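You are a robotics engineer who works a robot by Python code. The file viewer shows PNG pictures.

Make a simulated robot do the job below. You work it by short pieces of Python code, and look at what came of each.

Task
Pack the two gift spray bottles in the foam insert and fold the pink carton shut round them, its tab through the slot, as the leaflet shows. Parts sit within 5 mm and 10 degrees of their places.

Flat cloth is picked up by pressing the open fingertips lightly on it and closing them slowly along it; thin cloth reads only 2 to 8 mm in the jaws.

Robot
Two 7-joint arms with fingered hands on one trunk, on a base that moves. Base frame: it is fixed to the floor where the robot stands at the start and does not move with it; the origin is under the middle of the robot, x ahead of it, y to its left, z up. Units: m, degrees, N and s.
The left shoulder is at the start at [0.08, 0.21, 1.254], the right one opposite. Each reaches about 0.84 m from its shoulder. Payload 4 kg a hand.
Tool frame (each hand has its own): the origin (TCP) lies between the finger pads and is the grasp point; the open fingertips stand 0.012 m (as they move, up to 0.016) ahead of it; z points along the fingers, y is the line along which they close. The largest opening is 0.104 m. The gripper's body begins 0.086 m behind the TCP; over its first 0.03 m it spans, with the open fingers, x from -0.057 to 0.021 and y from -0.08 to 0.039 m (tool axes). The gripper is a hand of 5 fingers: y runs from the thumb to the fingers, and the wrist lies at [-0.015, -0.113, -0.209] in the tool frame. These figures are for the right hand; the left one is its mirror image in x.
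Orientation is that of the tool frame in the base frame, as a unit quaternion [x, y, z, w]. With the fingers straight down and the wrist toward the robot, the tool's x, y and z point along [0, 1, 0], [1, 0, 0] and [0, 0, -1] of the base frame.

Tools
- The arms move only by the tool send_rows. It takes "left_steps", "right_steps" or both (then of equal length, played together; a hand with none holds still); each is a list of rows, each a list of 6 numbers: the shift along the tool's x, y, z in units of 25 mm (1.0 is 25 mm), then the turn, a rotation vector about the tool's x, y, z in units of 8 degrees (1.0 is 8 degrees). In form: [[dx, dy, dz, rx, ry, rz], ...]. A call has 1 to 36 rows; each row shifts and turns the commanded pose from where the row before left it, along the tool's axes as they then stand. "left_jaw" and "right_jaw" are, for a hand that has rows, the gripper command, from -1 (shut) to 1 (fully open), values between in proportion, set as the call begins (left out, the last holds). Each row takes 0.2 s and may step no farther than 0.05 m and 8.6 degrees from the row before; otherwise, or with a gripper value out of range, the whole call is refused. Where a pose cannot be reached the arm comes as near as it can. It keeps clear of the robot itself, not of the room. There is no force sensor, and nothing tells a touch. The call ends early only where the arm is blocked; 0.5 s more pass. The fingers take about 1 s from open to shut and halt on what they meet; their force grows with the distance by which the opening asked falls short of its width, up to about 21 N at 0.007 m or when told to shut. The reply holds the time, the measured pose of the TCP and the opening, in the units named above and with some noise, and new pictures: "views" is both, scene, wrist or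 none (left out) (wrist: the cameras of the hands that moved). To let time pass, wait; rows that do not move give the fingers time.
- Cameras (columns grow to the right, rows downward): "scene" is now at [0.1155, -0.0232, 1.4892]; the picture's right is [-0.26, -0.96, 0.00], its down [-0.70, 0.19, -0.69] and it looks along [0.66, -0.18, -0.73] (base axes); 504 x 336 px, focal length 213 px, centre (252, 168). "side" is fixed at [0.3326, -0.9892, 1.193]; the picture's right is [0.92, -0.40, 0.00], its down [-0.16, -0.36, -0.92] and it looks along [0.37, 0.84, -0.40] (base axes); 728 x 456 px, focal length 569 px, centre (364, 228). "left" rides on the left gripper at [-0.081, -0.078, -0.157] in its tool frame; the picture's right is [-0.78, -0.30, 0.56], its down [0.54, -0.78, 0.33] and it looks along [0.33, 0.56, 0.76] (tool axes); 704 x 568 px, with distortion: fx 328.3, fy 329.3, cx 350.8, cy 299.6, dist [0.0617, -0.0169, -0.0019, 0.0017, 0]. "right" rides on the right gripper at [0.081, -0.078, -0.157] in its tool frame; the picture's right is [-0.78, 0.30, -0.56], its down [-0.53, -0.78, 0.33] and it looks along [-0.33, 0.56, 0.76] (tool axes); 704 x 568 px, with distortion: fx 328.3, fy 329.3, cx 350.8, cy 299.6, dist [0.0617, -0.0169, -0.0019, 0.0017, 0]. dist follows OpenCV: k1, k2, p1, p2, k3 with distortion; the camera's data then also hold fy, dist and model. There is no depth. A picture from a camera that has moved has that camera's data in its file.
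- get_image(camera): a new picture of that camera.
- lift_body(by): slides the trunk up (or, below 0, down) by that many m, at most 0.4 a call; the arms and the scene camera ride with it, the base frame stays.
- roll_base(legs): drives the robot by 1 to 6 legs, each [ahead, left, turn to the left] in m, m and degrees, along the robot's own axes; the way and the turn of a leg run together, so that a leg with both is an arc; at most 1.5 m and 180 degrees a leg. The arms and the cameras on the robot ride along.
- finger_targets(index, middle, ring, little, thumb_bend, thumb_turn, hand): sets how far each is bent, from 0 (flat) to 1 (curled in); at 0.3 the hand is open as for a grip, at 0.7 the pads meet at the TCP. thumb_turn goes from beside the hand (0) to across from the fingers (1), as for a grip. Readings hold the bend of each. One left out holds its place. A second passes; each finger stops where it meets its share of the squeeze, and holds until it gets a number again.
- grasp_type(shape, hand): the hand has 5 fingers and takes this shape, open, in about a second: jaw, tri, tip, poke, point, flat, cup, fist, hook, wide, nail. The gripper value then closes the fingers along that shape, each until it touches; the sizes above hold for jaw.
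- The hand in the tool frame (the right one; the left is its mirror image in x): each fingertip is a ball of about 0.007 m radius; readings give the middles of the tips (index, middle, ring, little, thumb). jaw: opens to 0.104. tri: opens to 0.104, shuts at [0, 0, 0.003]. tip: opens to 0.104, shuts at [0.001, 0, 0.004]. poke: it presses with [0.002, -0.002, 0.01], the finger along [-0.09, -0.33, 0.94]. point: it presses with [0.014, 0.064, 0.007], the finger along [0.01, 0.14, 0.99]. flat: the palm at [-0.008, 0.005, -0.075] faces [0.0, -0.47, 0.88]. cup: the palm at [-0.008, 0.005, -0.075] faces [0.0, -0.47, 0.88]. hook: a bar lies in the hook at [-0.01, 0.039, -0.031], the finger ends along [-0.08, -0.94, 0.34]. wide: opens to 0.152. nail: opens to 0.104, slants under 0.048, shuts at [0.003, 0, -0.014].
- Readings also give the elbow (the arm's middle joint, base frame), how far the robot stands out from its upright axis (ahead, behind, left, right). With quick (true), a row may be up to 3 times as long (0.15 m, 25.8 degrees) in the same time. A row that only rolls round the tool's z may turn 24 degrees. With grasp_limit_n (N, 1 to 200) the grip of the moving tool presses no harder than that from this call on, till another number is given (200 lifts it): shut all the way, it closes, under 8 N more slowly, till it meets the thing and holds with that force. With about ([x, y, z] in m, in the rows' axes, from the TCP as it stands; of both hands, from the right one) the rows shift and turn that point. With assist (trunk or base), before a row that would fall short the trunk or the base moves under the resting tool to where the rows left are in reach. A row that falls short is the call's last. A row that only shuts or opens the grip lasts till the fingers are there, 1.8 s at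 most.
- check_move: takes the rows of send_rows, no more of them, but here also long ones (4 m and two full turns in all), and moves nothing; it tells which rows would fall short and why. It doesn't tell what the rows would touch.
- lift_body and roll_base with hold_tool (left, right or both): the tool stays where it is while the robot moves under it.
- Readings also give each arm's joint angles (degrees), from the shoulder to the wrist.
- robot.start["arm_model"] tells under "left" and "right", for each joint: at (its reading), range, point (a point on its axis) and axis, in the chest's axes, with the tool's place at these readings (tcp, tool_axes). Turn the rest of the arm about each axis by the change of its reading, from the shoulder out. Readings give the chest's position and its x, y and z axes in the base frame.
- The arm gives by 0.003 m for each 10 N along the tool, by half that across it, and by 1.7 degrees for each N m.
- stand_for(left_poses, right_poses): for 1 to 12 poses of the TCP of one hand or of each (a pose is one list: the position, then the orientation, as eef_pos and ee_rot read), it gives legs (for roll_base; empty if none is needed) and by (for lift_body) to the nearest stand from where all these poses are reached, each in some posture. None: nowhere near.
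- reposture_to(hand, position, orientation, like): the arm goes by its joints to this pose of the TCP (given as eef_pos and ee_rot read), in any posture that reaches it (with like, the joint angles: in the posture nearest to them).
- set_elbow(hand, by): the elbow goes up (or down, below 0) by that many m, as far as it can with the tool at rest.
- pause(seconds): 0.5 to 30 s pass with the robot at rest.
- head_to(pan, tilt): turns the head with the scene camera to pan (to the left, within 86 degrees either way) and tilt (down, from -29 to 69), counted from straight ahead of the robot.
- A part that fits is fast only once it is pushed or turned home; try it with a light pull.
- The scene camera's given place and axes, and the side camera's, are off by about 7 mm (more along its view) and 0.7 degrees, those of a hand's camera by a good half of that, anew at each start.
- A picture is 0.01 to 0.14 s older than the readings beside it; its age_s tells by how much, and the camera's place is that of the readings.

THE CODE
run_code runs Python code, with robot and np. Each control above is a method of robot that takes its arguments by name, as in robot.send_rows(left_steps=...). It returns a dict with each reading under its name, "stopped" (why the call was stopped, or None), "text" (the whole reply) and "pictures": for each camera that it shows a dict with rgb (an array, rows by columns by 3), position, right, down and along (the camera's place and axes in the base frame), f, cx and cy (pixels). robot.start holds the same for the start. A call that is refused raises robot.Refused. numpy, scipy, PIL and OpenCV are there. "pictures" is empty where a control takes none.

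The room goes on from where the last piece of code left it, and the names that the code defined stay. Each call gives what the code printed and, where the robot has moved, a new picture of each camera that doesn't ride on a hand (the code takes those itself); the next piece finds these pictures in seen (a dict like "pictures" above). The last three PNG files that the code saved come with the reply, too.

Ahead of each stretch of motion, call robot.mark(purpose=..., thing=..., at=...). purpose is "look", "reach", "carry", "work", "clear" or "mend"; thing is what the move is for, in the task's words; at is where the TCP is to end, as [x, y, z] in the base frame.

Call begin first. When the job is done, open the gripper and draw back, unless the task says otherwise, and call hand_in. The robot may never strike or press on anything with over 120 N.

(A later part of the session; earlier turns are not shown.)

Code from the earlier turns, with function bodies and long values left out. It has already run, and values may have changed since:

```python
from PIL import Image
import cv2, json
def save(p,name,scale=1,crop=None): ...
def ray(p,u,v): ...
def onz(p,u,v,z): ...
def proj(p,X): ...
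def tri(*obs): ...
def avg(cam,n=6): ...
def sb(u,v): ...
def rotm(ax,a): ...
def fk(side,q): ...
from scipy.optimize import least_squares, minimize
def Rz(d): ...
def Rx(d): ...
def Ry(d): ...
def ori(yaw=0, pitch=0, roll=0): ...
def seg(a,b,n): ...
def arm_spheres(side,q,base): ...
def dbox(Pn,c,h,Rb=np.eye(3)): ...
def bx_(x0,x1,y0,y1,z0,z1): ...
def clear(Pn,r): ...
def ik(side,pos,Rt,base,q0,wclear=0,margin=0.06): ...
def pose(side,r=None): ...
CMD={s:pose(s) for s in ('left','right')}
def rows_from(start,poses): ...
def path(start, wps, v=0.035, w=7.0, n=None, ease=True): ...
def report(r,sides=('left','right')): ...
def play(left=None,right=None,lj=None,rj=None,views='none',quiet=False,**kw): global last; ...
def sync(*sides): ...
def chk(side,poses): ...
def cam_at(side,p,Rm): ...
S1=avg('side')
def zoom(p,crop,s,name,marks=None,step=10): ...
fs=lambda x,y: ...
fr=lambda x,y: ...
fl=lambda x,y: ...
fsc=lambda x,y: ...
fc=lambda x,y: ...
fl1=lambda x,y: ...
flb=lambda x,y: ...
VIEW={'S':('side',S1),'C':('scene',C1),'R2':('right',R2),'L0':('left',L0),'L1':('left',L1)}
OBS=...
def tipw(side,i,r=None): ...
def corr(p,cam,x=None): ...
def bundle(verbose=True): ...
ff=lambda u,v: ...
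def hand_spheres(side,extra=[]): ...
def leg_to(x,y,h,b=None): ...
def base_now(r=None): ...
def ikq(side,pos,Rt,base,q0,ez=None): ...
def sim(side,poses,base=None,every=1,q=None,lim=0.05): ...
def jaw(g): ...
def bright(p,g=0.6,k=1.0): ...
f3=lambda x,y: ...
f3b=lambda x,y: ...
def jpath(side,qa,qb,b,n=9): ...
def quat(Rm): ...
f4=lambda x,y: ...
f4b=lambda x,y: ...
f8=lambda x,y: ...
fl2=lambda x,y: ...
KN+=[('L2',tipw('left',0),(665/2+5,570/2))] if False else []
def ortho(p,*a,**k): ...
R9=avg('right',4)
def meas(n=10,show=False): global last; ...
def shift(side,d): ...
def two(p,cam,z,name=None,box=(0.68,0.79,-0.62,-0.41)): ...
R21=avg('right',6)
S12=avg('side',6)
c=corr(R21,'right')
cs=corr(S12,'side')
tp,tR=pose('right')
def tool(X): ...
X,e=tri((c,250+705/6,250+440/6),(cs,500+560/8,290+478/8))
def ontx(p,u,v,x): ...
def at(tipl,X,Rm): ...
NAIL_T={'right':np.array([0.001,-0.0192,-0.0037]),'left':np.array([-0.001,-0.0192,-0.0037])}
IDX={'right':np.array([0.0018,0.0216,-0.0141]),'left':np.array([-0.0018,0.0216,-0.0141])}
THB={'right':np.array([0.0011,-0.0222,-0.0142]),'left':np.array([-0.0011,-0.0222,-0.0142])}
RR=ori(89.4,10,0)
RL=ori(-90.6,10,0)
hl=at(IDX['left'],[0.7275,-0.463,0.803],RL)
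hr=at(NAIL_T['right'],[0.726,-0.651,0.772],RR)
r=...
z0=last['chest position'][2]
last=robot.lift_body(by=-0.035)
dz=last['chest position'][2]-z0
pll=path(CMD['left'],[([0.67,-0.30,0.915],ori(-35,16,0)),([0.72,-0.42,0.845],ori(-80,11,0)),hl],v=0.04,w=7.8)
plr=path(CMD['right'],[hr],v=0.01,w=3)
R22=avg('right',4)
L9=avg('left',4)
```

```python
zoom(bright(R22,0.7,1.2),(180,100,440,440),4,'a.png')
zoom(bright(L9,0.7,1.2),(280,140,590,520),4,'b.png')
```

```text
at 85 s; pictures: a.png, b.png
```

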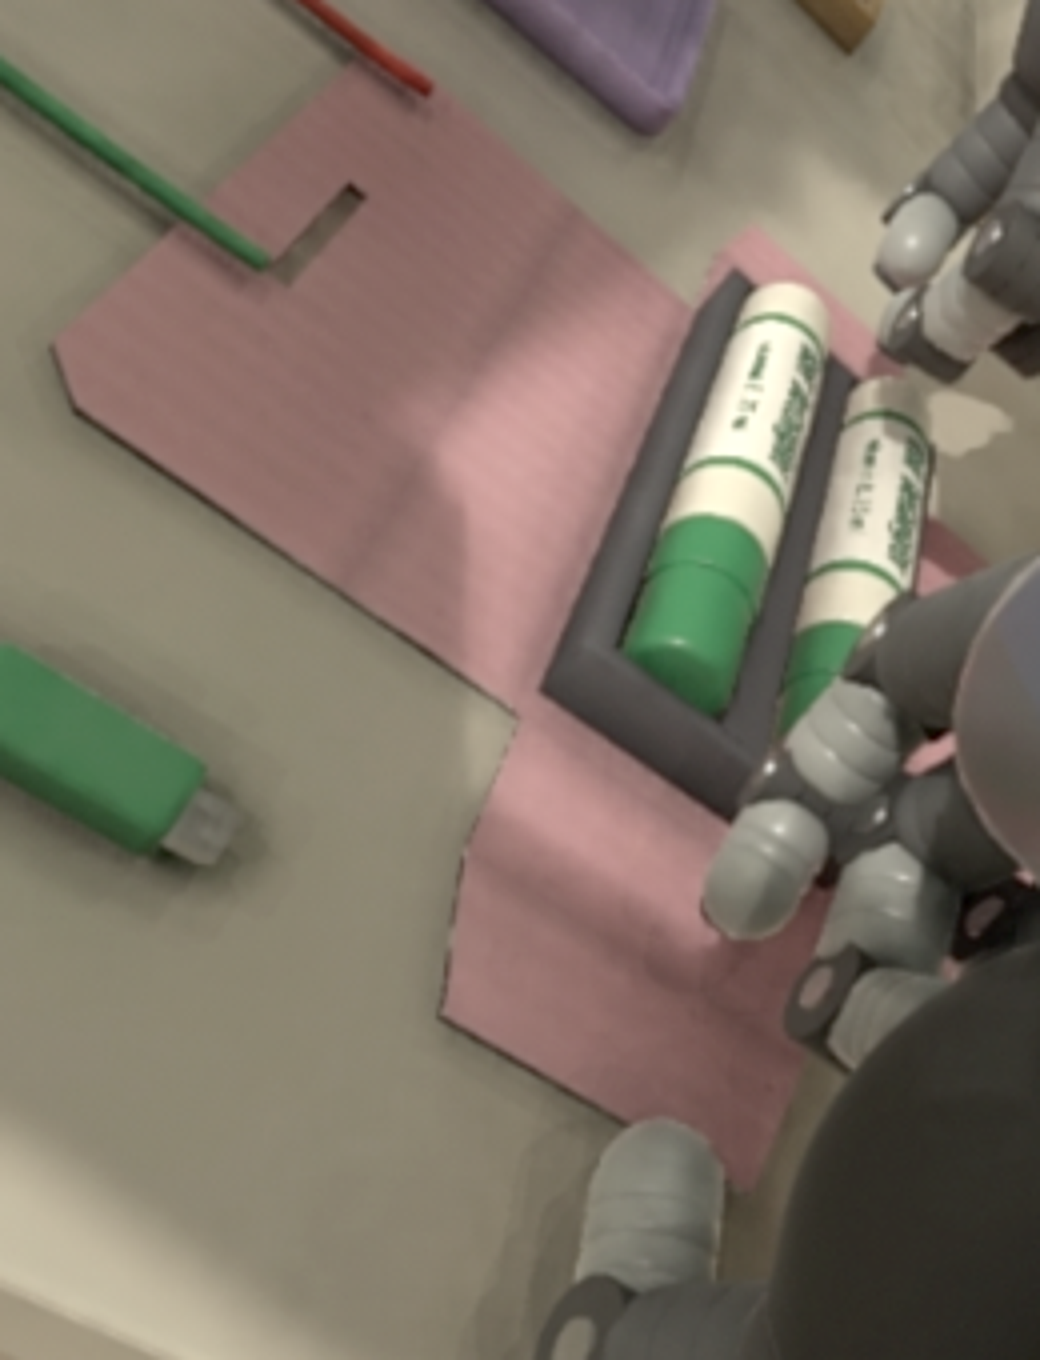

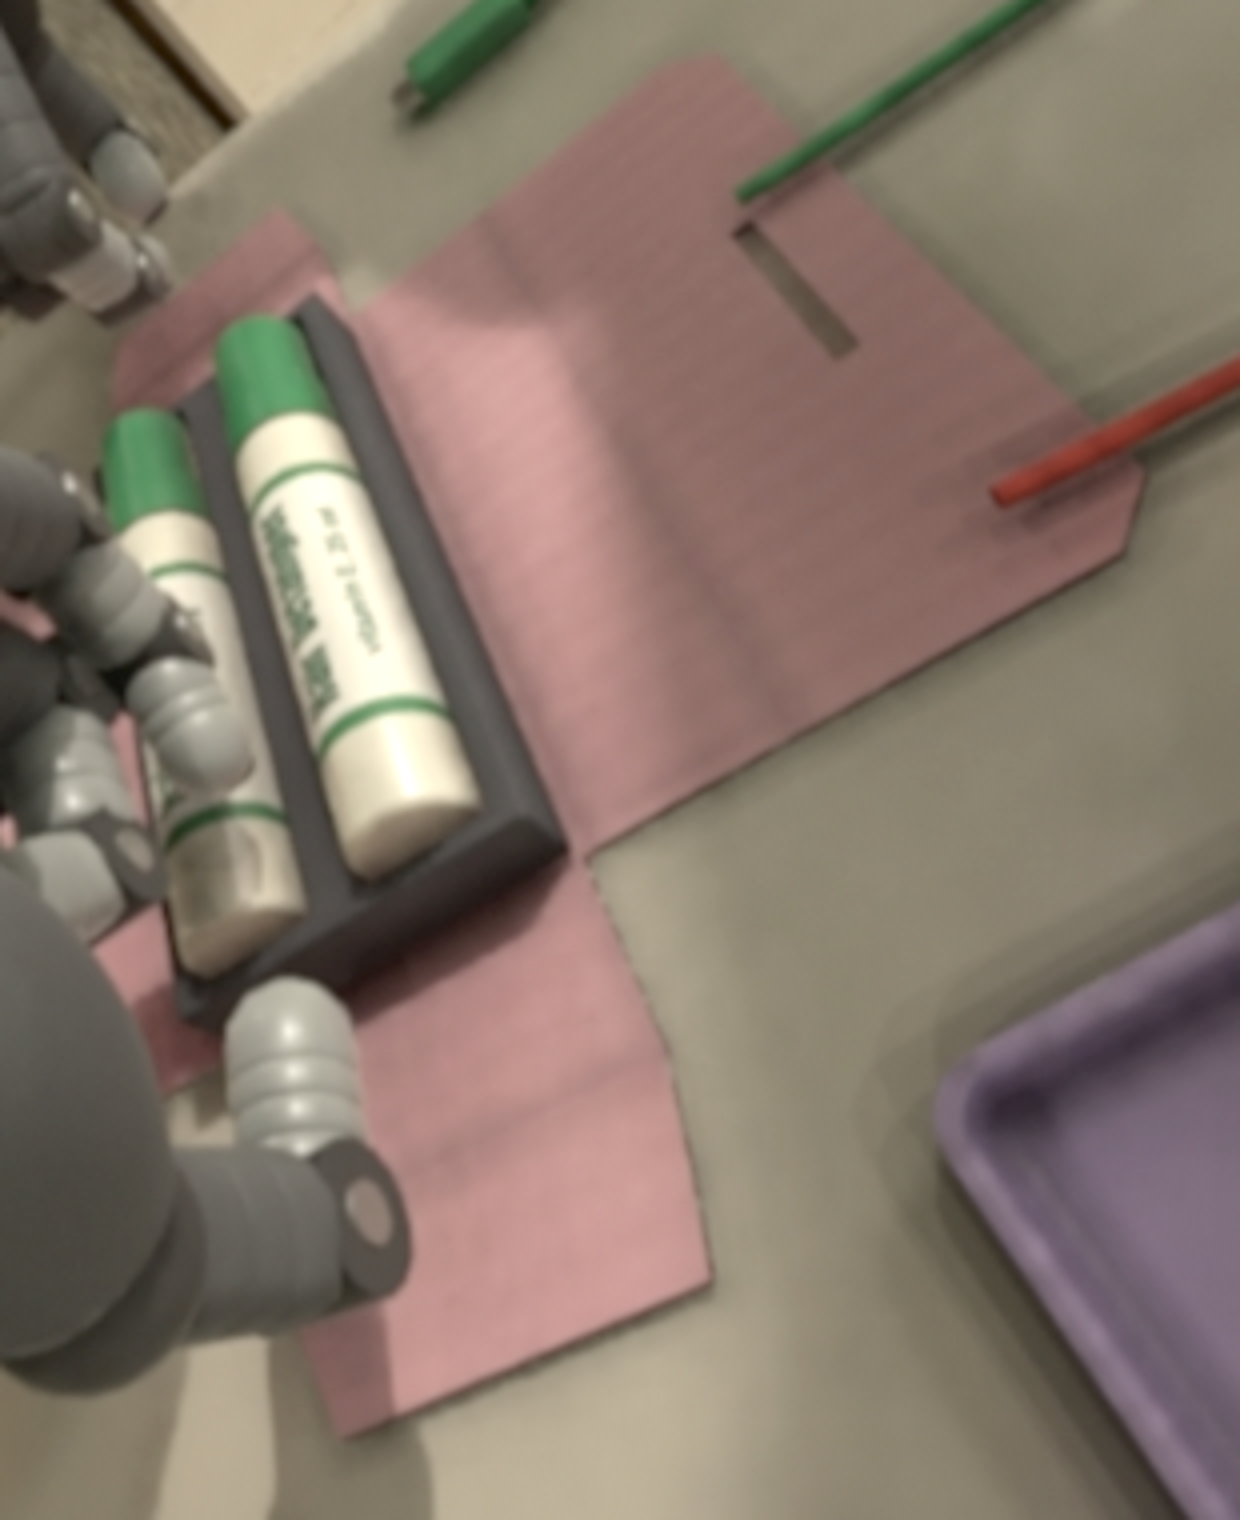

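```python
fa=lambda x,y:(180+x/4,100+y/4);fb=lambda x,y:(280+x/4,140+y/4)
VIEW['R22']=('right',R22);VIEW['L9']=('left',L9);VIEW['R9']=('right',R9)
OBS['T_c2'].update(R22=fa(754,225),L9=fb(712,1277),R9=(250/2,582/2))
OBS['T_c1'].update(L9=fb(344,1438),R9=(371/2,489/2))
OBS['T_c3'].update(R9=(586/2,442/2))
OBS['T_bnl']={'S':fsc(443,277),'L9':fb(584,858)}
OBS['T_bnr']={'S':fsc(836,663),'R22':fa(519,714),'L9':fb(357,310)}
OBS['T_rfn']={'S':fsc(1062,848),'R22':fa(442,1014),'L9':fb(282,208),'R9':(936/2,1015/2)}
OBS['T_rff']={'S':fsc(1301,762),'R22':fa(747,1194)}
OBS['T_nr1']={'S':fsc(485,778),'R22':fa(76,406)}
OBS['T_nr2']={'S':fsc(428,765),'R22':fa(53,347),'L9':fb(715,53)}
OBS['T_sl1']={'R22':fa(353,182),'L9':fb(860,344),'R9':(268/2,975/2)}
OBS['T_sl2']={'R22':fa(368,196),'L9':fb(838,362),'R9':(281/2,961/2)}
OBS['T_sl3']={'R22':fa(288,288),'L9':fb(731,235)}
OBS['redend']={'R22':fa(431,91),'L9':fb(996,496)}
OBS['grnend']={'R22':fa(266,265),'L9':fb(740,195)}
KN+=[('R22',tipw('right',0),fa(754,888)),('R22',tipw('right',4),fa(656,1186)),('L9',tipw('left',0),fb(203,738)),('L9',tipw('left',4),fb(292,1043)),
     ('R22',tipw('left',4),fa(912,248)),('L9',tipw('right',4),fb(133,185))]
PT=bundle()
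for k,v in PT.items():
    if k[:2] in('T_','re','gr'):print(k,v)
```

```text
pad_nr R2 [0.9092 0.3946]
psu_nl S [0.9551 0.2454]
psu_fr S [0.0878 0.9895]
psu_fr R2 [-0.2234 -1.12  ]
T_foam_fr S [0.924  0.0287]
gus S [0.3478 1.3639]
tray_nr R8 [0.0744 3.1529]
known S [-0.0905 -1.7363]
known S [-2.4515 -0.0507]
known R3 [ 0.1241 -1.1266]
known R3 [1.0401 0.2097]
known R22 [ 1.9421 -0.9116]
known L9 [1.1919 1.976 ]
known L9 [0.3628 2.5414]
side [-2.1 -0.3 -1.2] [0.49 0.44 0.46]
scene [ 0.6 -1.9  7.3] [0.27 0.24 0.25]
left [ 1.2 -3.8  1.7] [-0.05 -0.15  0.39]
right [ 2.4 -1.4  2.9] [ 0.06 -0.36 -0.25]
zt 0.760894356123148
T_c1 [ 0.756  -0.3853  0.7606]
T_c2 [ 0.7012 -0.3849  0.7608]
T_c3 [ 0.8229 -0.4422  0.7609]
T_foam_nr [0.8407 0.1049 0.7609]
T_foam_fr [0.9044 0.1054 0.7609]
T_bnl [ 0.6945 -0.4401  0.7608]
T_bnr [ 0.6922 -0.5837  0.7611]
T_rfn [ 0.6989 -0.6389  0.7607]
T_rff [ 0.7531 -0.6399  0.7609]
T_nr1 [ 0.6158 -0.582   0.7609]
T_nr2 [ 0.6086 -0.5748  0.7609]
T_sl1 [ 0.6232 -0.4921  0.7613]
T_sl2 [ 0.6267 -0.492   0.761 ]
T_sl3 [ 0.6265 -0.5301  0.761 ]
redend [ 0.624  -0.4533  0.7654]
grnend [ 0.6222 -0.5332  0.7644]
at 85 s; pictures: none, as the robot has not moved
```

```python
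ZT=0.760
robot.mark(purpose='work',thing='pink carton, right end wall',at=[0.727,-0.565,0.81])
hl=at(IDX['left'],[0.727,-0.463,0.780],RL);hr=at(NAIL_T['right'],[0.726,-0.647,0.7585],RR)
play(left=path(CMD['left'],[hl],n=4),right=path(CMD['right'],[hr],n=4))
def nail(side,r=None):
    r=r or last;p,Rm=pose(side,r);return p+Rm@(np.array(r[side+'_fingertips'][4])+NAIL_T[side]-THB[side])
print(last['left_fingertips'],last['right_fingertips'],nail('right'),tipw('left',0))
def look(name='a.png',rc=(200,250,450,470),lc=(280,140,480,380),n=3):
    global RI,LI
    RI=avg('right',n);LI=avg('left',n)
    a=np.array(Image.fromarray(bright(RI,0.7,1.2)['rgb']).crop(rc).resize((int((rc[2]-rc[0])*900/(rc[3]-rc[1])),900),Image.BICUBIC))
    b=np.array(Image.fromarray(bright(LI,0.7,1.2)['rgb']).crop(lc).resize((int((lc[2]-lc[0])*900/(lc[3]-lc[1])),900),Image.BICUBIC))
    Image.fromarray(np.hstack([a,b])).save(name)
look()
```

```text
t 86.3 stopped None
left [ 0.7299 -0.4431  0.766 ] err [0.9 1.1 3.6] [-0.1 -0.1  0.3] gap 0.0308 q [-17.3, 42.2, -8.1, 38.2, 53.2, -68.5, -83.9]
right [ 0.728  -0.6274  0.7581] err [ 0.8  0.1 -0.1] [-0.1 -0.1 -0.1] gap 0.0302 q [40.6, 46.9, -40.7, 34.3, 74.2, -90.7, -111.3]
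[[-0.0013, 0.0217, -0.0145], [0.0088, -0.0041, -0.047], [0.0249, -0.0067, -0.0549], [0.0381, -0.0082, -0.0616], [-0.0015, -0.0231, -0.015]] [[0.0017, 0.0222, -0.0132], [-0.0093, -0.0043, -0.0469], [-0.0249, -0.0065, -0.0555], [-0.0361, -0.0081, -0.0624], [0.0011, -0.0222, -0.0142]] [ 0.7268 -0.6469  0.7585] [ 0.7284 -0.4619  0.7841]
at 86 s; pictures: scene, side, a.png
```

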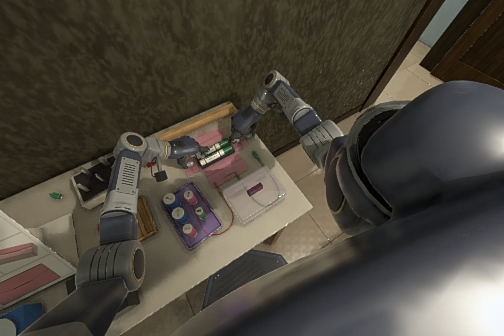

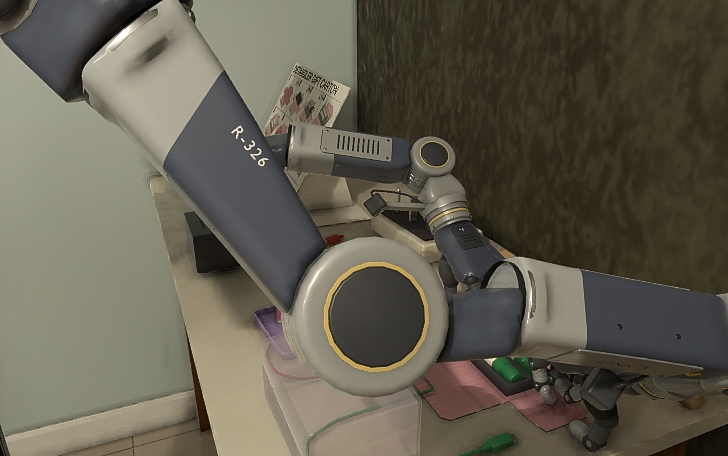

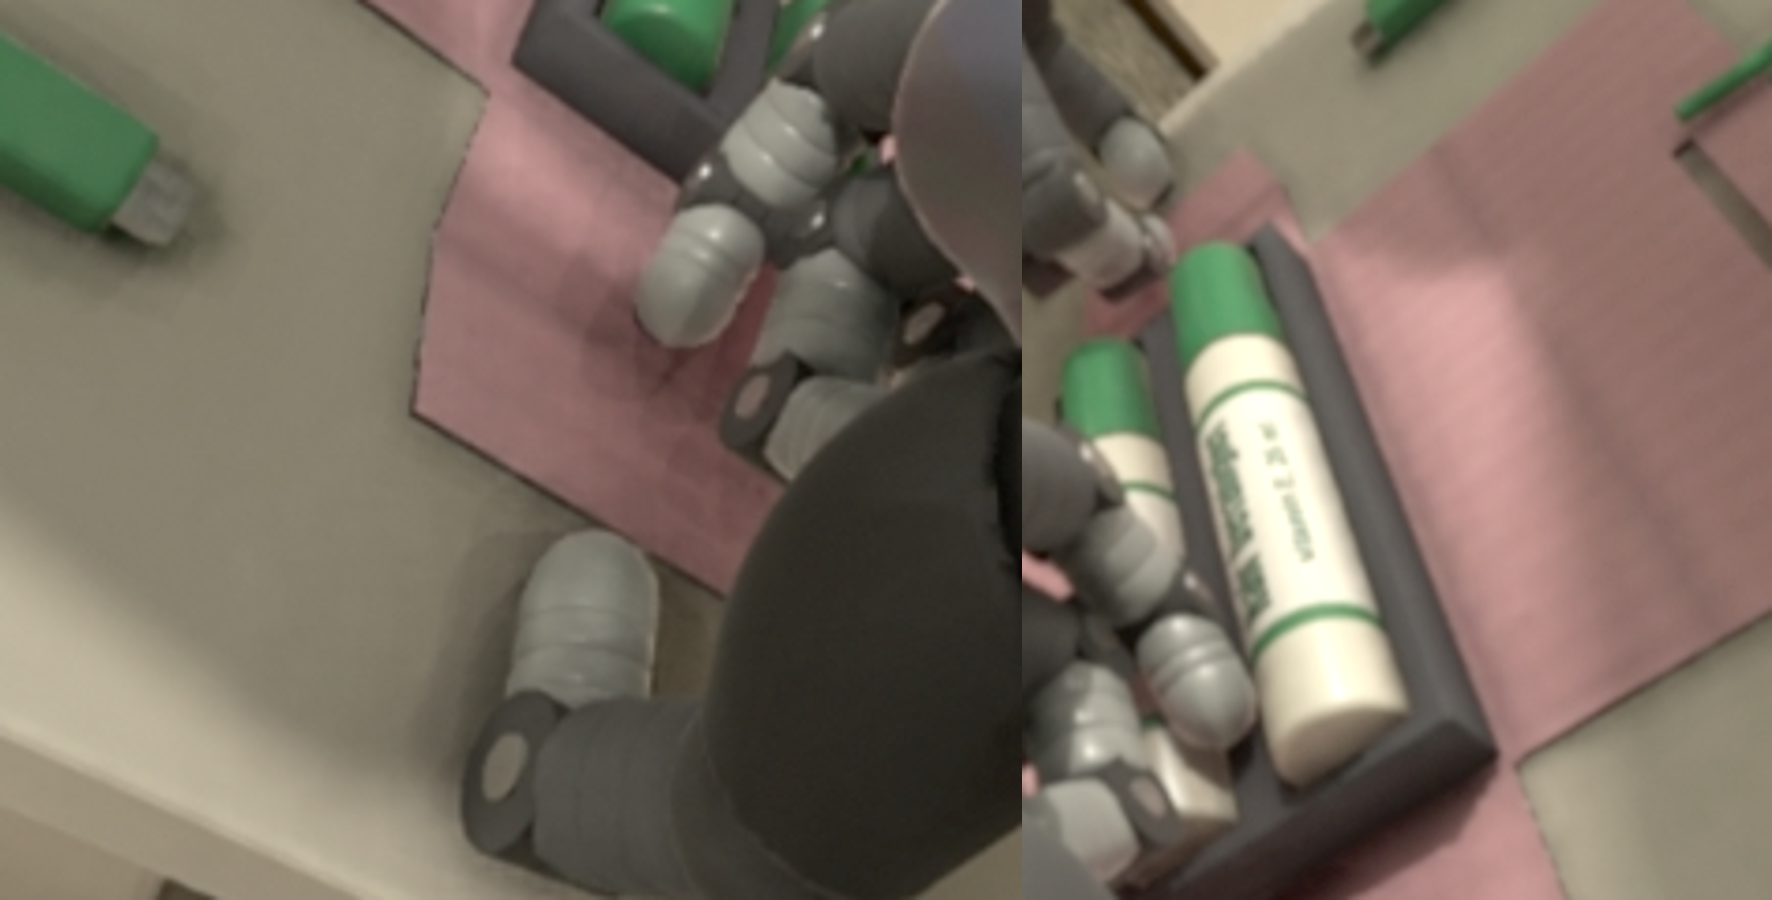

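```python
N=lambda y,z,x=0.726,Rm=None:at(NAIL_T['right'],[x,y,z],RR if Rm is None else Rm)
play(right=[N(-0.6465,0.757),N(-0.643,0.757),N(-0.639,0.757),N(-0.635,0.757)])
print(last['right_fingertips'],nail('right'))
look()
```

```text
t 87.5 stopped None
right [ 0.729  -0.6187  0.7572] err [ 1.8 -3.2  0.5] [-0.4 -0.2 -0.2] gap 0.0298 q [40.2, 46.0, -40.7, 36.1, 73.7, -90.1, -109.8]
[[0.0017, 0.0222, -0.0132], [-0.0093, -0.0043, -0.0469], [-0.0249, -0.0065, -0.0555], [-0.0361, -0.0081, -0.0624], [0.0015, -0.0232, -0.015]] [ 0.7273 -0.6393  0.7582]
at 88 s; pictures: scene, side, a.png
```

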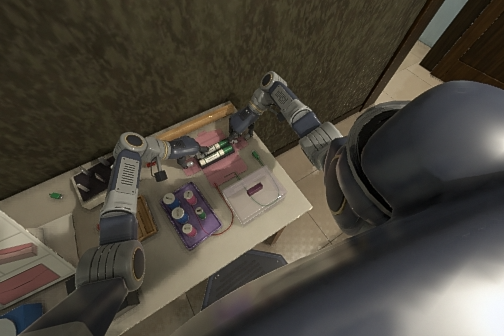

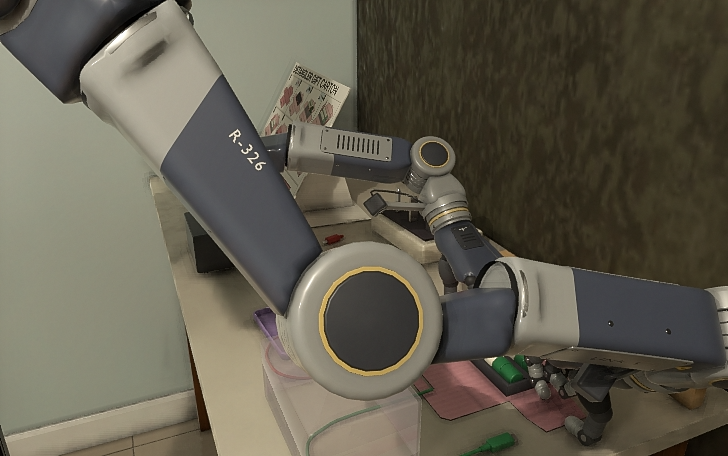

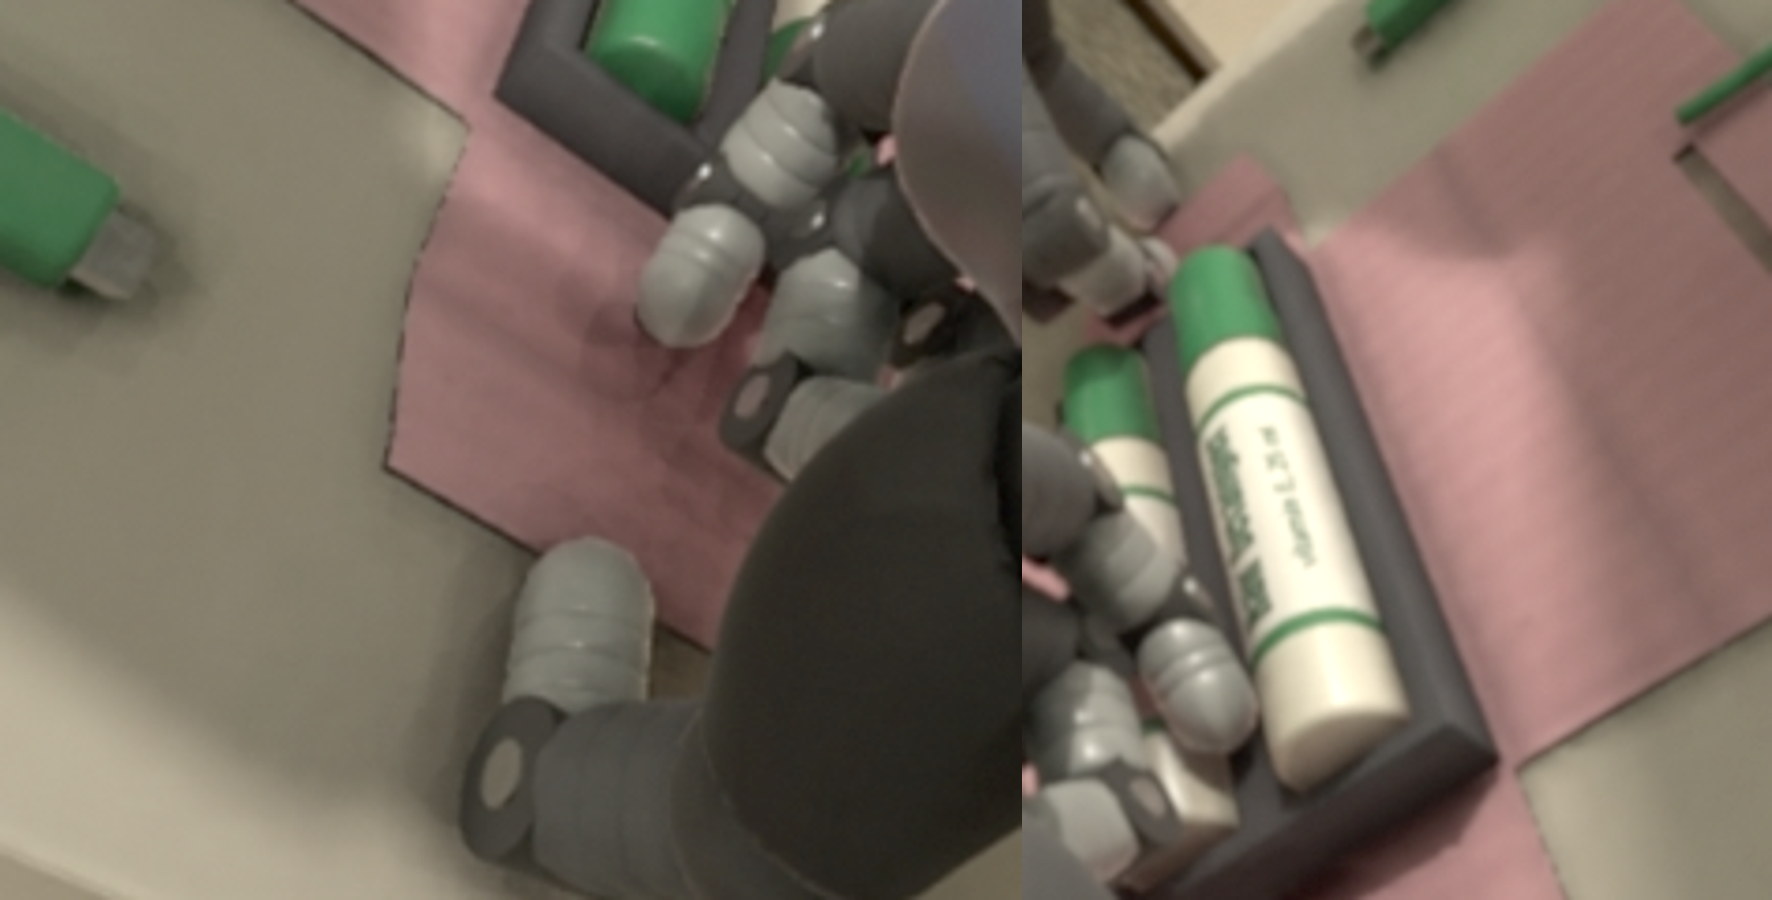

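```python
HY,HZ=-0.5835,0.7605
def arcN(th,r): return N(HY-r*np.cos(np.radians(th)),HZ-0.001+r*np.sin(np.radians(th)))
play(right=[arcN(2,0.0525),arcN(6,0.0528),arcN(11,0.053),arcN(16,0.053)])
print(last['right_fingertips'],nail('right'))
look()
```

```text
t 88.8 stopped None
right [ 0.7284 -0.6172  0.7716] err [ 1.2 -2.3 -2.2] [-0.2 -0.  -0.2] gap 0.0303 q [41.2, 45.5, -40.5, 40.0, 73.4, -91.8, -107.0]
[[0.0017, 0.0222, -0.0132], [-0.0093, -0.0043, -0.0469], [-0.0249, -0.0065, -0.0555], [-0.0361, -0.0081, -0.0624], [0.0015, -0.0232, -0.015]] [ 0.7267 -0.6378  0.7726]
at 89 s; pictures: scene, side, a.png
```

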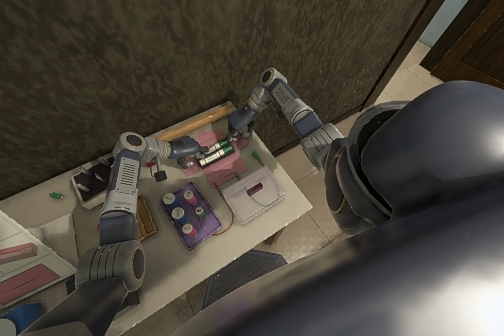

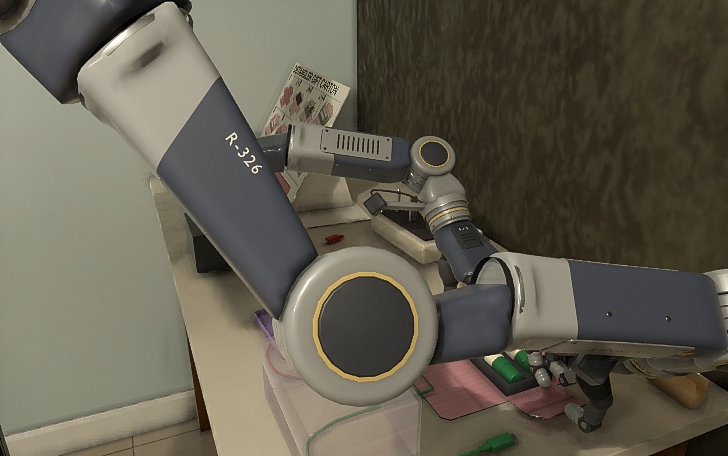

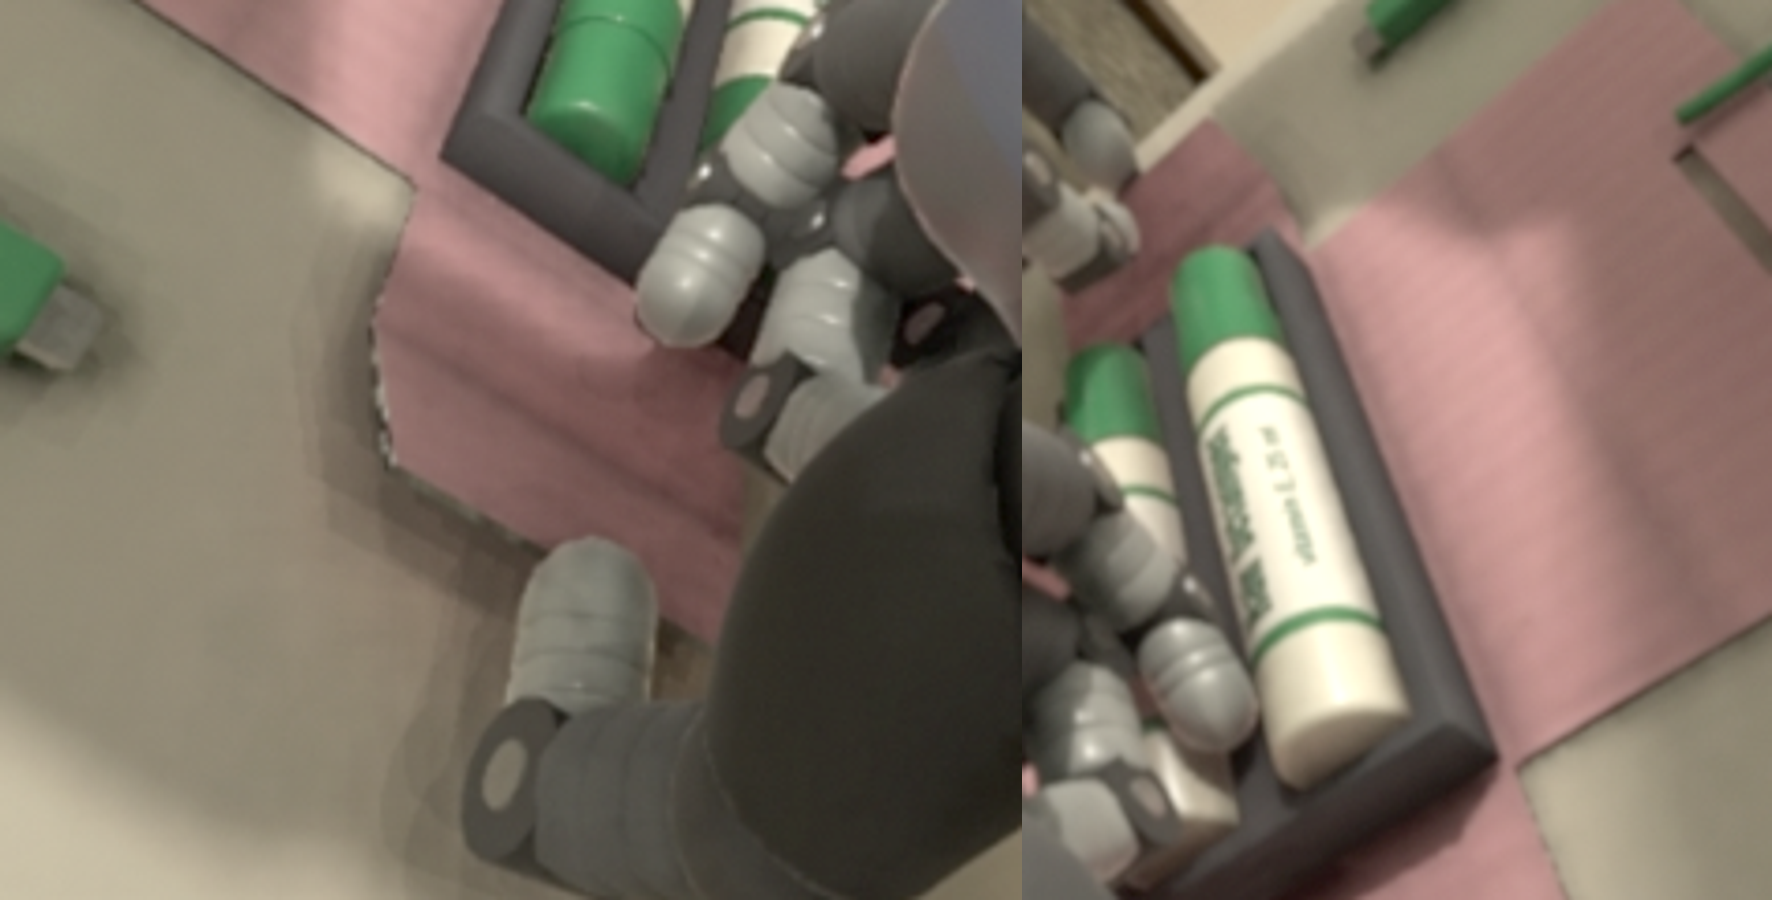

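```python
play(right=[arcN(t,0.0535) for t in (22,30,38,46,52,55)])
print(last['right_fingertips'],nail('right'))
look(rc=(170,250,450,500),lc=(230,90,470,380))
```

```text
t 90.5 stopped None
right [ 0.7277 -0.5948  0.8016] err [ 0.5 -0.2 -1.4] [-0.1  0.1 -0.1] gap 0.0293 q [42.6, 44.4, -42.6, 49.5, 74.6, -93.4, -99.1]
[[0.0017, 0.0222, -0.0132], [-0.0093, -0.0043, -0.0469], [-0.0249, -0.0065, -0.0555], [-0.0361, -0.0081, -0.0624], [0.0014, -0.0227, -0.0149]] [ 0.7262 -0.6149  0.8026]
at 90 s; pictures: scene, side, a.png
```

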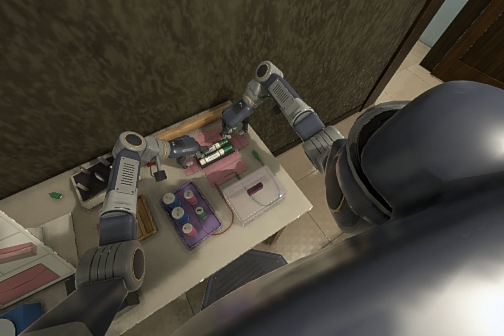

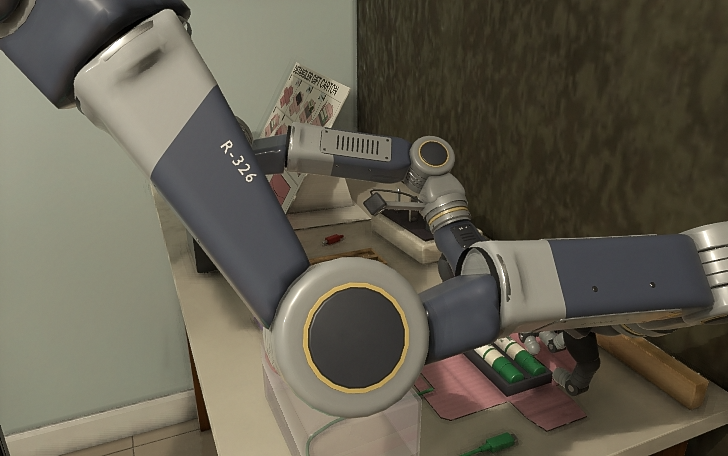

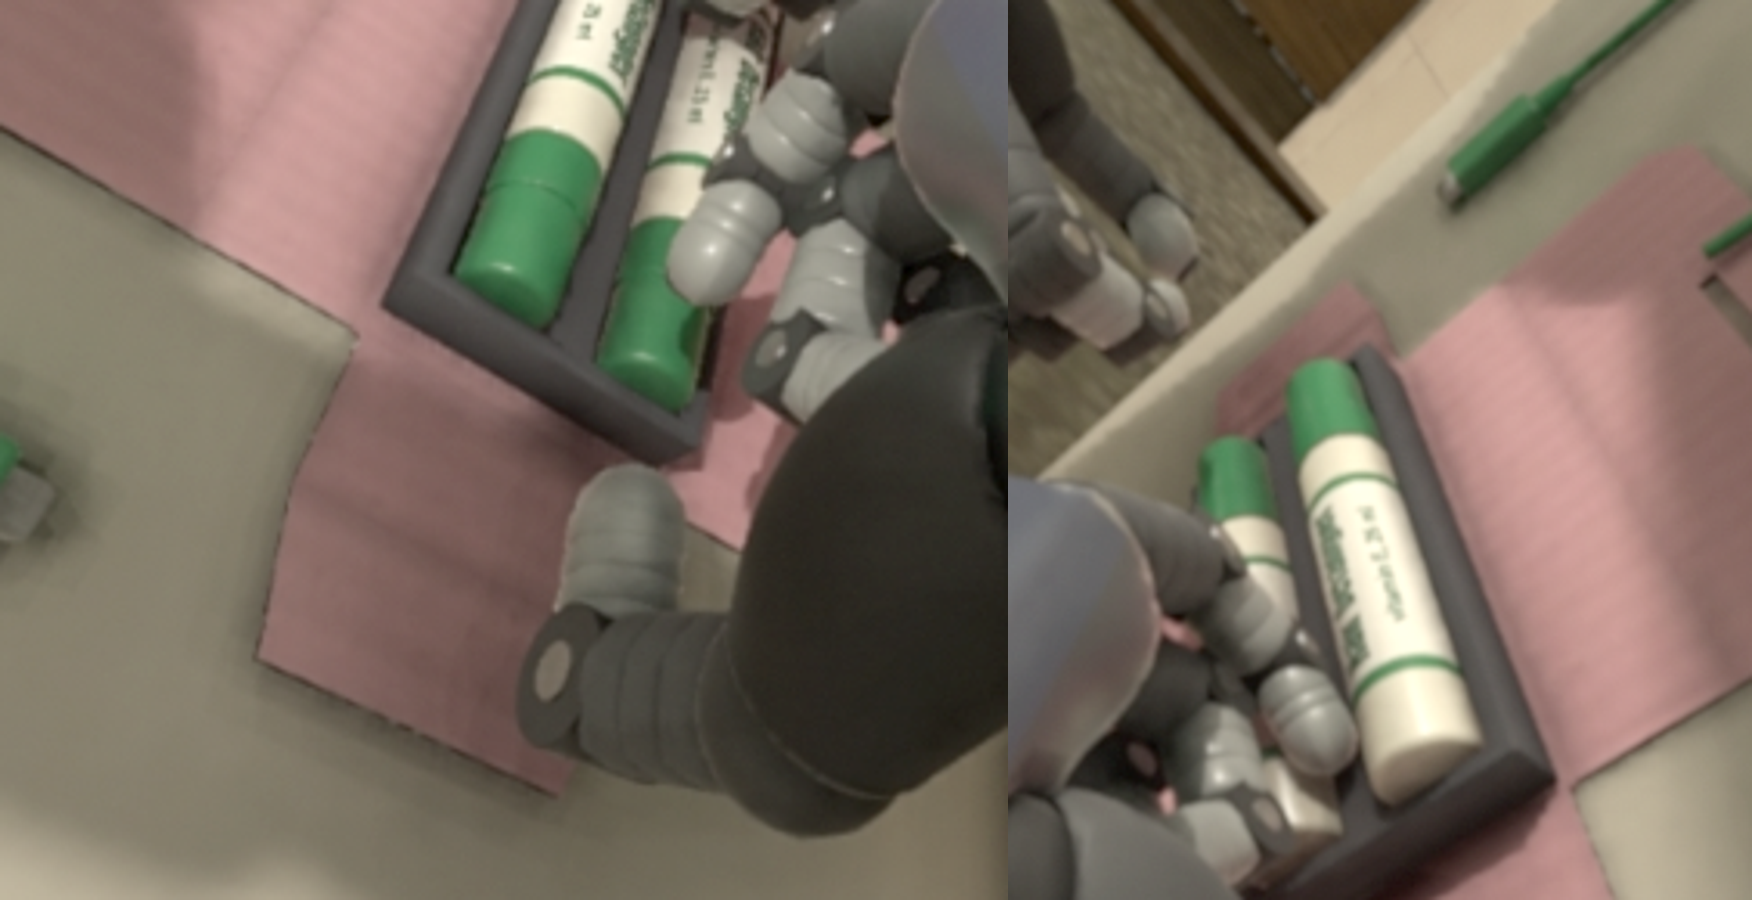

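```python
Sc=corr(S1,'side')
im=ortho(Sc,0.59,0.86,-0.655,-0.37,0.761,0.0002,grid=0)
g=im.astype(float).sum(2)
xs=0.86-np.arange(g.shape[0])*0.0002; ys=-0.37-np.arange(g.shape[1])*0.0002
from scipy.ndimage import gaussian_filter1d
from scipy.signal import find_peaks
for y0,y1 in [(-0.45,-0.47),(-0.50,-0.52),(-0.555,-0.575)]:
    pr=gaussian_filter1d(g[:,(ys<y0)&(ys>y1)].mean(1),3);print('x creases',y0,xs[find_peaks(-pr,prominence=8)[0]])
for x0,x1 in [(0.702,0.72),(0.735,0.75)]:
    pr=gaussian_filter1d(g[(xs>x0)&(xs<x1)].mean(0),4);print('y creases',x0,ys[find_peaks(-pr,prominence=6)[0]])
ortho(bright(Sc,0.8,1.2),0.59,0.86,-0.655,-0.37,0.761,0.0002,grid=0.01,name='a.png');
```

```text
x creases -0.45 [0.8256 0.7972 0.7628 0.6924 0.66   0.6124 0.6086 0.6046 0.5994]
x creases -0.5 [0.8458 0.8328 0.7976 0.7626 0.692  0.6596 0.6264 0.6228 0.6124 0.6082 0.6046 0.601 ]
x creases -0.555 [0.797  0.762  0.6914 0.6592 0.6076 0.6042]
y creases 0.702 [-0.3856 -0.392  -0.3996 -0.4112 -0.4268 -0.4412 -0.4554 -0.463  -0.47   -0.4782 -0.4858 -0.4934 -0.5008 -0.5092 -0.5166 -0.5246 -0.5324 -0.5394
 -0.5476 -0.5548 -0.563  -0.571  -0.5838 -0.5968 -0.6046 -0.6138 -0.6224 -0.63   -0.6404 -0.6446]
y creases 0.735 [-0.386  -0.3924 -0.3998 -0.4114 -0.4268 -0.4414 -0.4556 -0.4632 -0.471  -0.4782 -0.4864 -0.494  -0.5018 -0.5092 -0.5168 -0.5248 -0.5324 -0.5402
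 -0.5476 -0.5554 -0.563  -0.5704 -0.5842 -0.597  -0.6048 -0.614  -0.6226 -0.6302 -0.6406 -0.6446]
at 90 s; pictures: a.png
```

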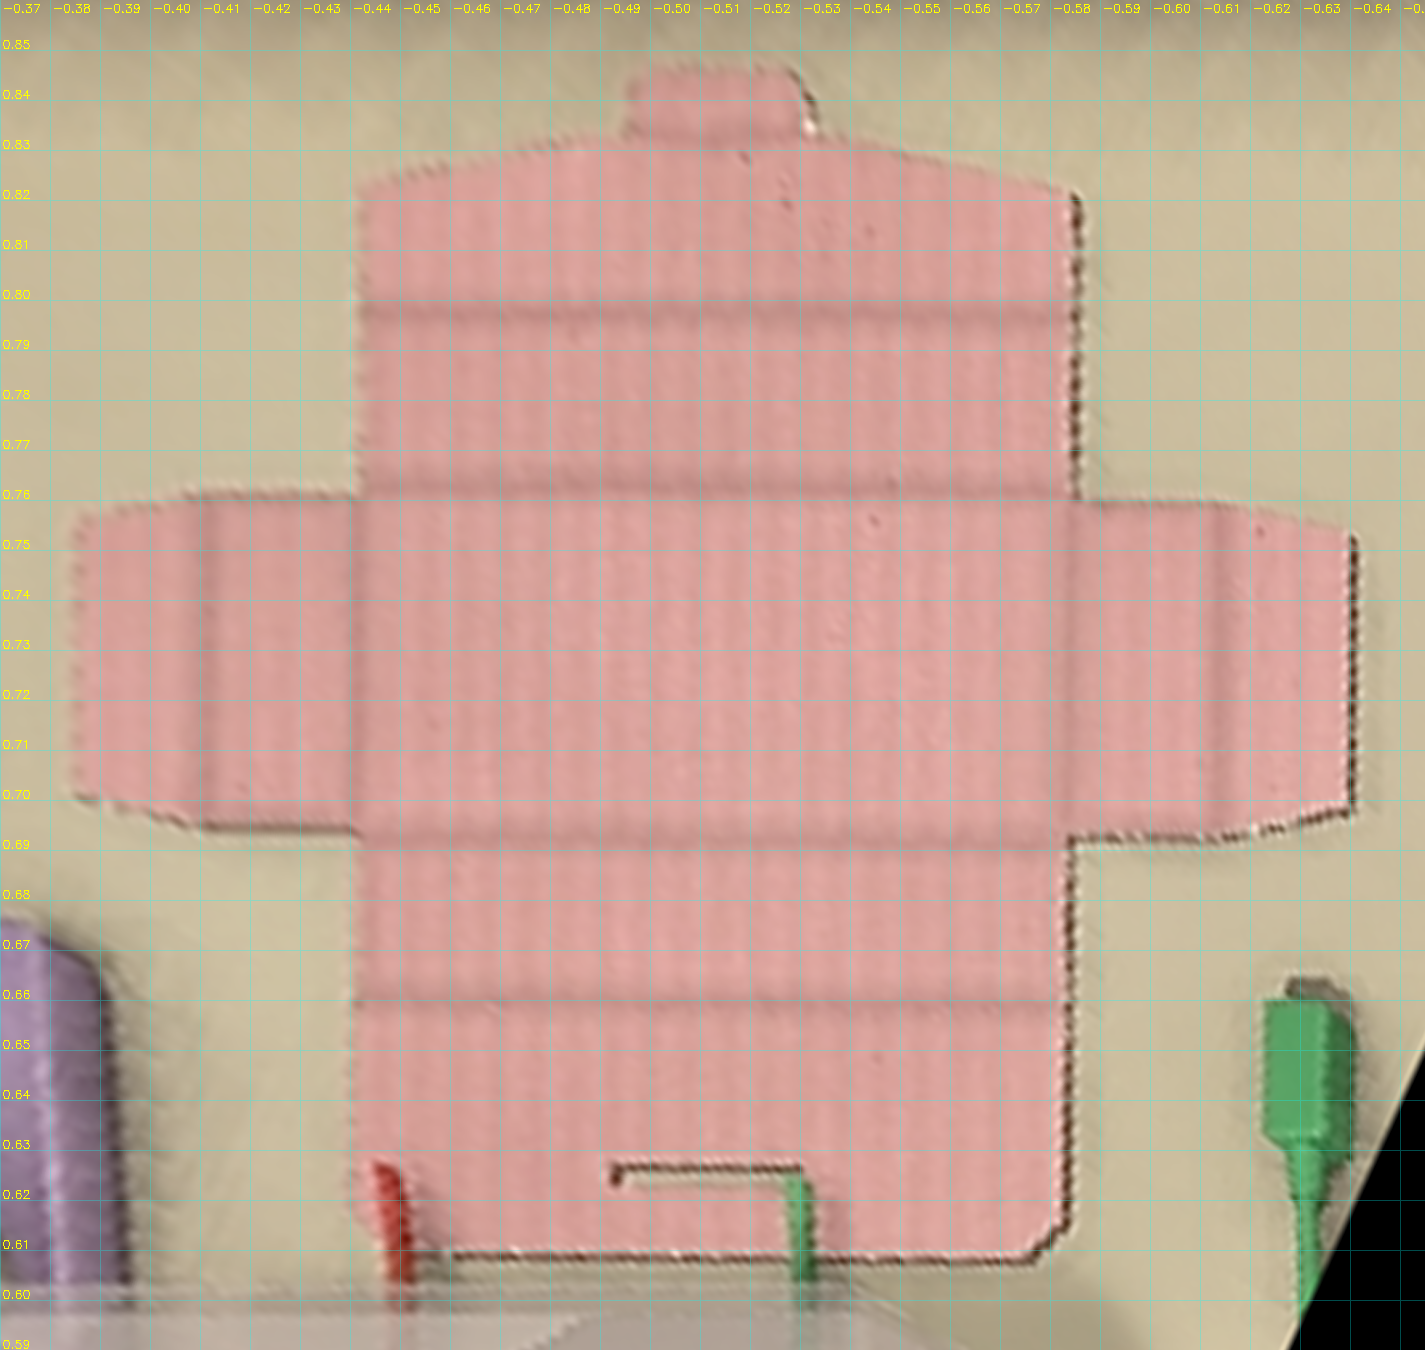

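```python
K=dict(x=0.7273,y=-0.5126,yaw=-0.55,z=0.7606,R1=0,R2=0,L1=0,L2=0,N1=0,N2=0,F1=0,F2=0,F3=0)
HW,HL=0.0353,0.07135
def chain(h,lens,angs):
    pts=[np.array([h,0.])];a=0
    for l,t in zip(lens,angs):
        a+=np.radians(t);pts.append(pts[-1]+l*np.array([np.cos(a),np.sin(a)]))
    return pts
def model(k):
    M={}
    def W_(u,v,w): return Rz(k['yaw'])@np.array([u,v,0])+[k['x'],k['y'],k['z']+w]
    for s,sg in (('R',-1),('L',1)):
        c=chain(HL,[0.030,0.026],[k[s+'1'],k[s+'2']])
        for i,hw in enumerate([0.0335,0.0335,0.0275]):
            M[f'{s}{i}n']=W_(-hw,sg*c[i][0],c[i][1]);M[f'{s}{i}f']=W_(hw,sg*c[i][0],c[i][1])
    c=chain(HW,[0.0324,0.051],[k['N1'],k['N2']]);d=(c[2]-c[1])/0.051
    for nm,p,hl in (('N0',c[0],HL),('N1',c[1],HL),('N2',c[2]-0.007*d,HL),('N3',c[2],HL-0.007),('Sa',c[1]+0.033*d,0.019),('Sb',c[1]+0.0366*d,0.019)):
        M[nm+'l']=W_(-p[0],hl,p[1]);M[nm+'r']=W_(-p[0],-hl,p[1])
    c=chain(HW,[0.035,0.0352,0.0132],[k['F1'],k['F2'],k['F3']]);d=(c[2]-c[1])/0.0352
    for nm,p,hl in (('F0',c[0],HL),('F1',c[1],HL),('F2',c[1]+0.0245*d,HL),('F3',c[2],0.0235),('T0',c[2],0.018),('T1',c[3],0.0145)):
        M[nm+'l']=W_(p[0],hl,p[1]);M[nm+'r']=W_(p[0],-hl,p[1])
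    return M
EDG=[]
for s in 'RL':
    EDG+=[(s+'0n',s+'0f'),(s+'1n',s+'1f'),(s+'2n',s+'2f')]+[(f'{s}{i}{e}',f'{s}{i+1}{e}') for i in (0,1) for e in 'nf']
for e in 'lr':
    EDG+=[('N0'+e,'N1'+e),('N1'+e,'N2'+e),('N2'+e,'N3'+e),('Sa'+e,'Sb'+e),('F0'+e,'F1'+e),('F1'+e,'F2'+e),('F2'+e,'F3'+e),('T0'+e,'T1'+e)]
EDG+=[(a+'l',a+'r') for a in ('N0','N1','N3','Sa','Sb','F0','F1','F3','T1')]
def view(p,cam,k=None,crop=None,H=900,extra=None,g=0.7,only=None):
    c=corr(p,cam);M=model(k or K)
    if crop is None:
        uv=proj(c,list(M.values()));h,w=p['rgb'].shape[:2]
        crop=(int(max(0,uv[:,0].min()-15)),int(max(0,uv[:,1].min()-15)),int(min(w,uv[:,0].max()+15)),int(min(h,uv[:,1].max()+15)))
    s=H/(crop[3]-crop[1])
    a=np.array(Image.fromarray(bright(p,g,1.2)['rgb']).crop(crop).resize((int((crop[2]-crop[0])*s),H),Image.BICUBIC))
    if k is not False:
        ov=a.copy()
        for e0,e1 in EDG:
            if only and e0[0] not in only: continue
            uv=(proj(c,np.linspace(M[e0],M[e1],6))-crop[:2])*s
            cv2.polylines(ov,[np.round(uv).astype(np.int32)],False,(0,255,255),1,cv2.LINE_AA)
        a=cv2.addWeighted(ov,0.6,a,0.4,0)
    if extra is not None:
        for u,v in (proj(c,extra)-crop[:2])*s: cv2.circle(a,(int(u),int(v)),3,(255,255,0),-1)
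    VW[cam]=(c,crop,s);print(cam,'crop',crop,'scale',round(s,3))
    return a
VW={}
def px(cam,x,y):
    c,crop,s=VW[cam];return (c,crop[0]+x/s,crop[1]+y/s)
def fit(obs,keys,k=None,prior=None):
    k=dict(k or K);sc={'x':1e-3,'y':1e-3,'z':1e-3}
    def f(x):
        kk=dict(k);kk.update({n:k[n]+v*sc.get(n,1) for n,v in zip(keys,x)});M=model(kk)
        return np.concatenate([proj(c,M[n])[0]-[u,v] for n,(c,u,v) in obs]+[x*0.003])
    s=least_squares(f,np.zeros(len(keys)))
    k.update({n:k[n]+v*sc.get(n,1) for n,v in zip(keys,s.x)})
    print({n:round(float(k[n]),4) for n in keys},'res px',s.fun[:-len(keys)].round(1));return k
Image.fromarray(view(RI,'right',crop=(130,130,450,500),H=1200)).save('a.png')
Image.fromarray(view(LI,'left',crop=(230,90,600,500),H=1200)).save('b.png')
```

```text
right crop (130, 130, 450, 500) scale 3.243
left crop (230, 90, 600, 500) scale 2.927
at 90 s; pictures: a.png, b.png
```

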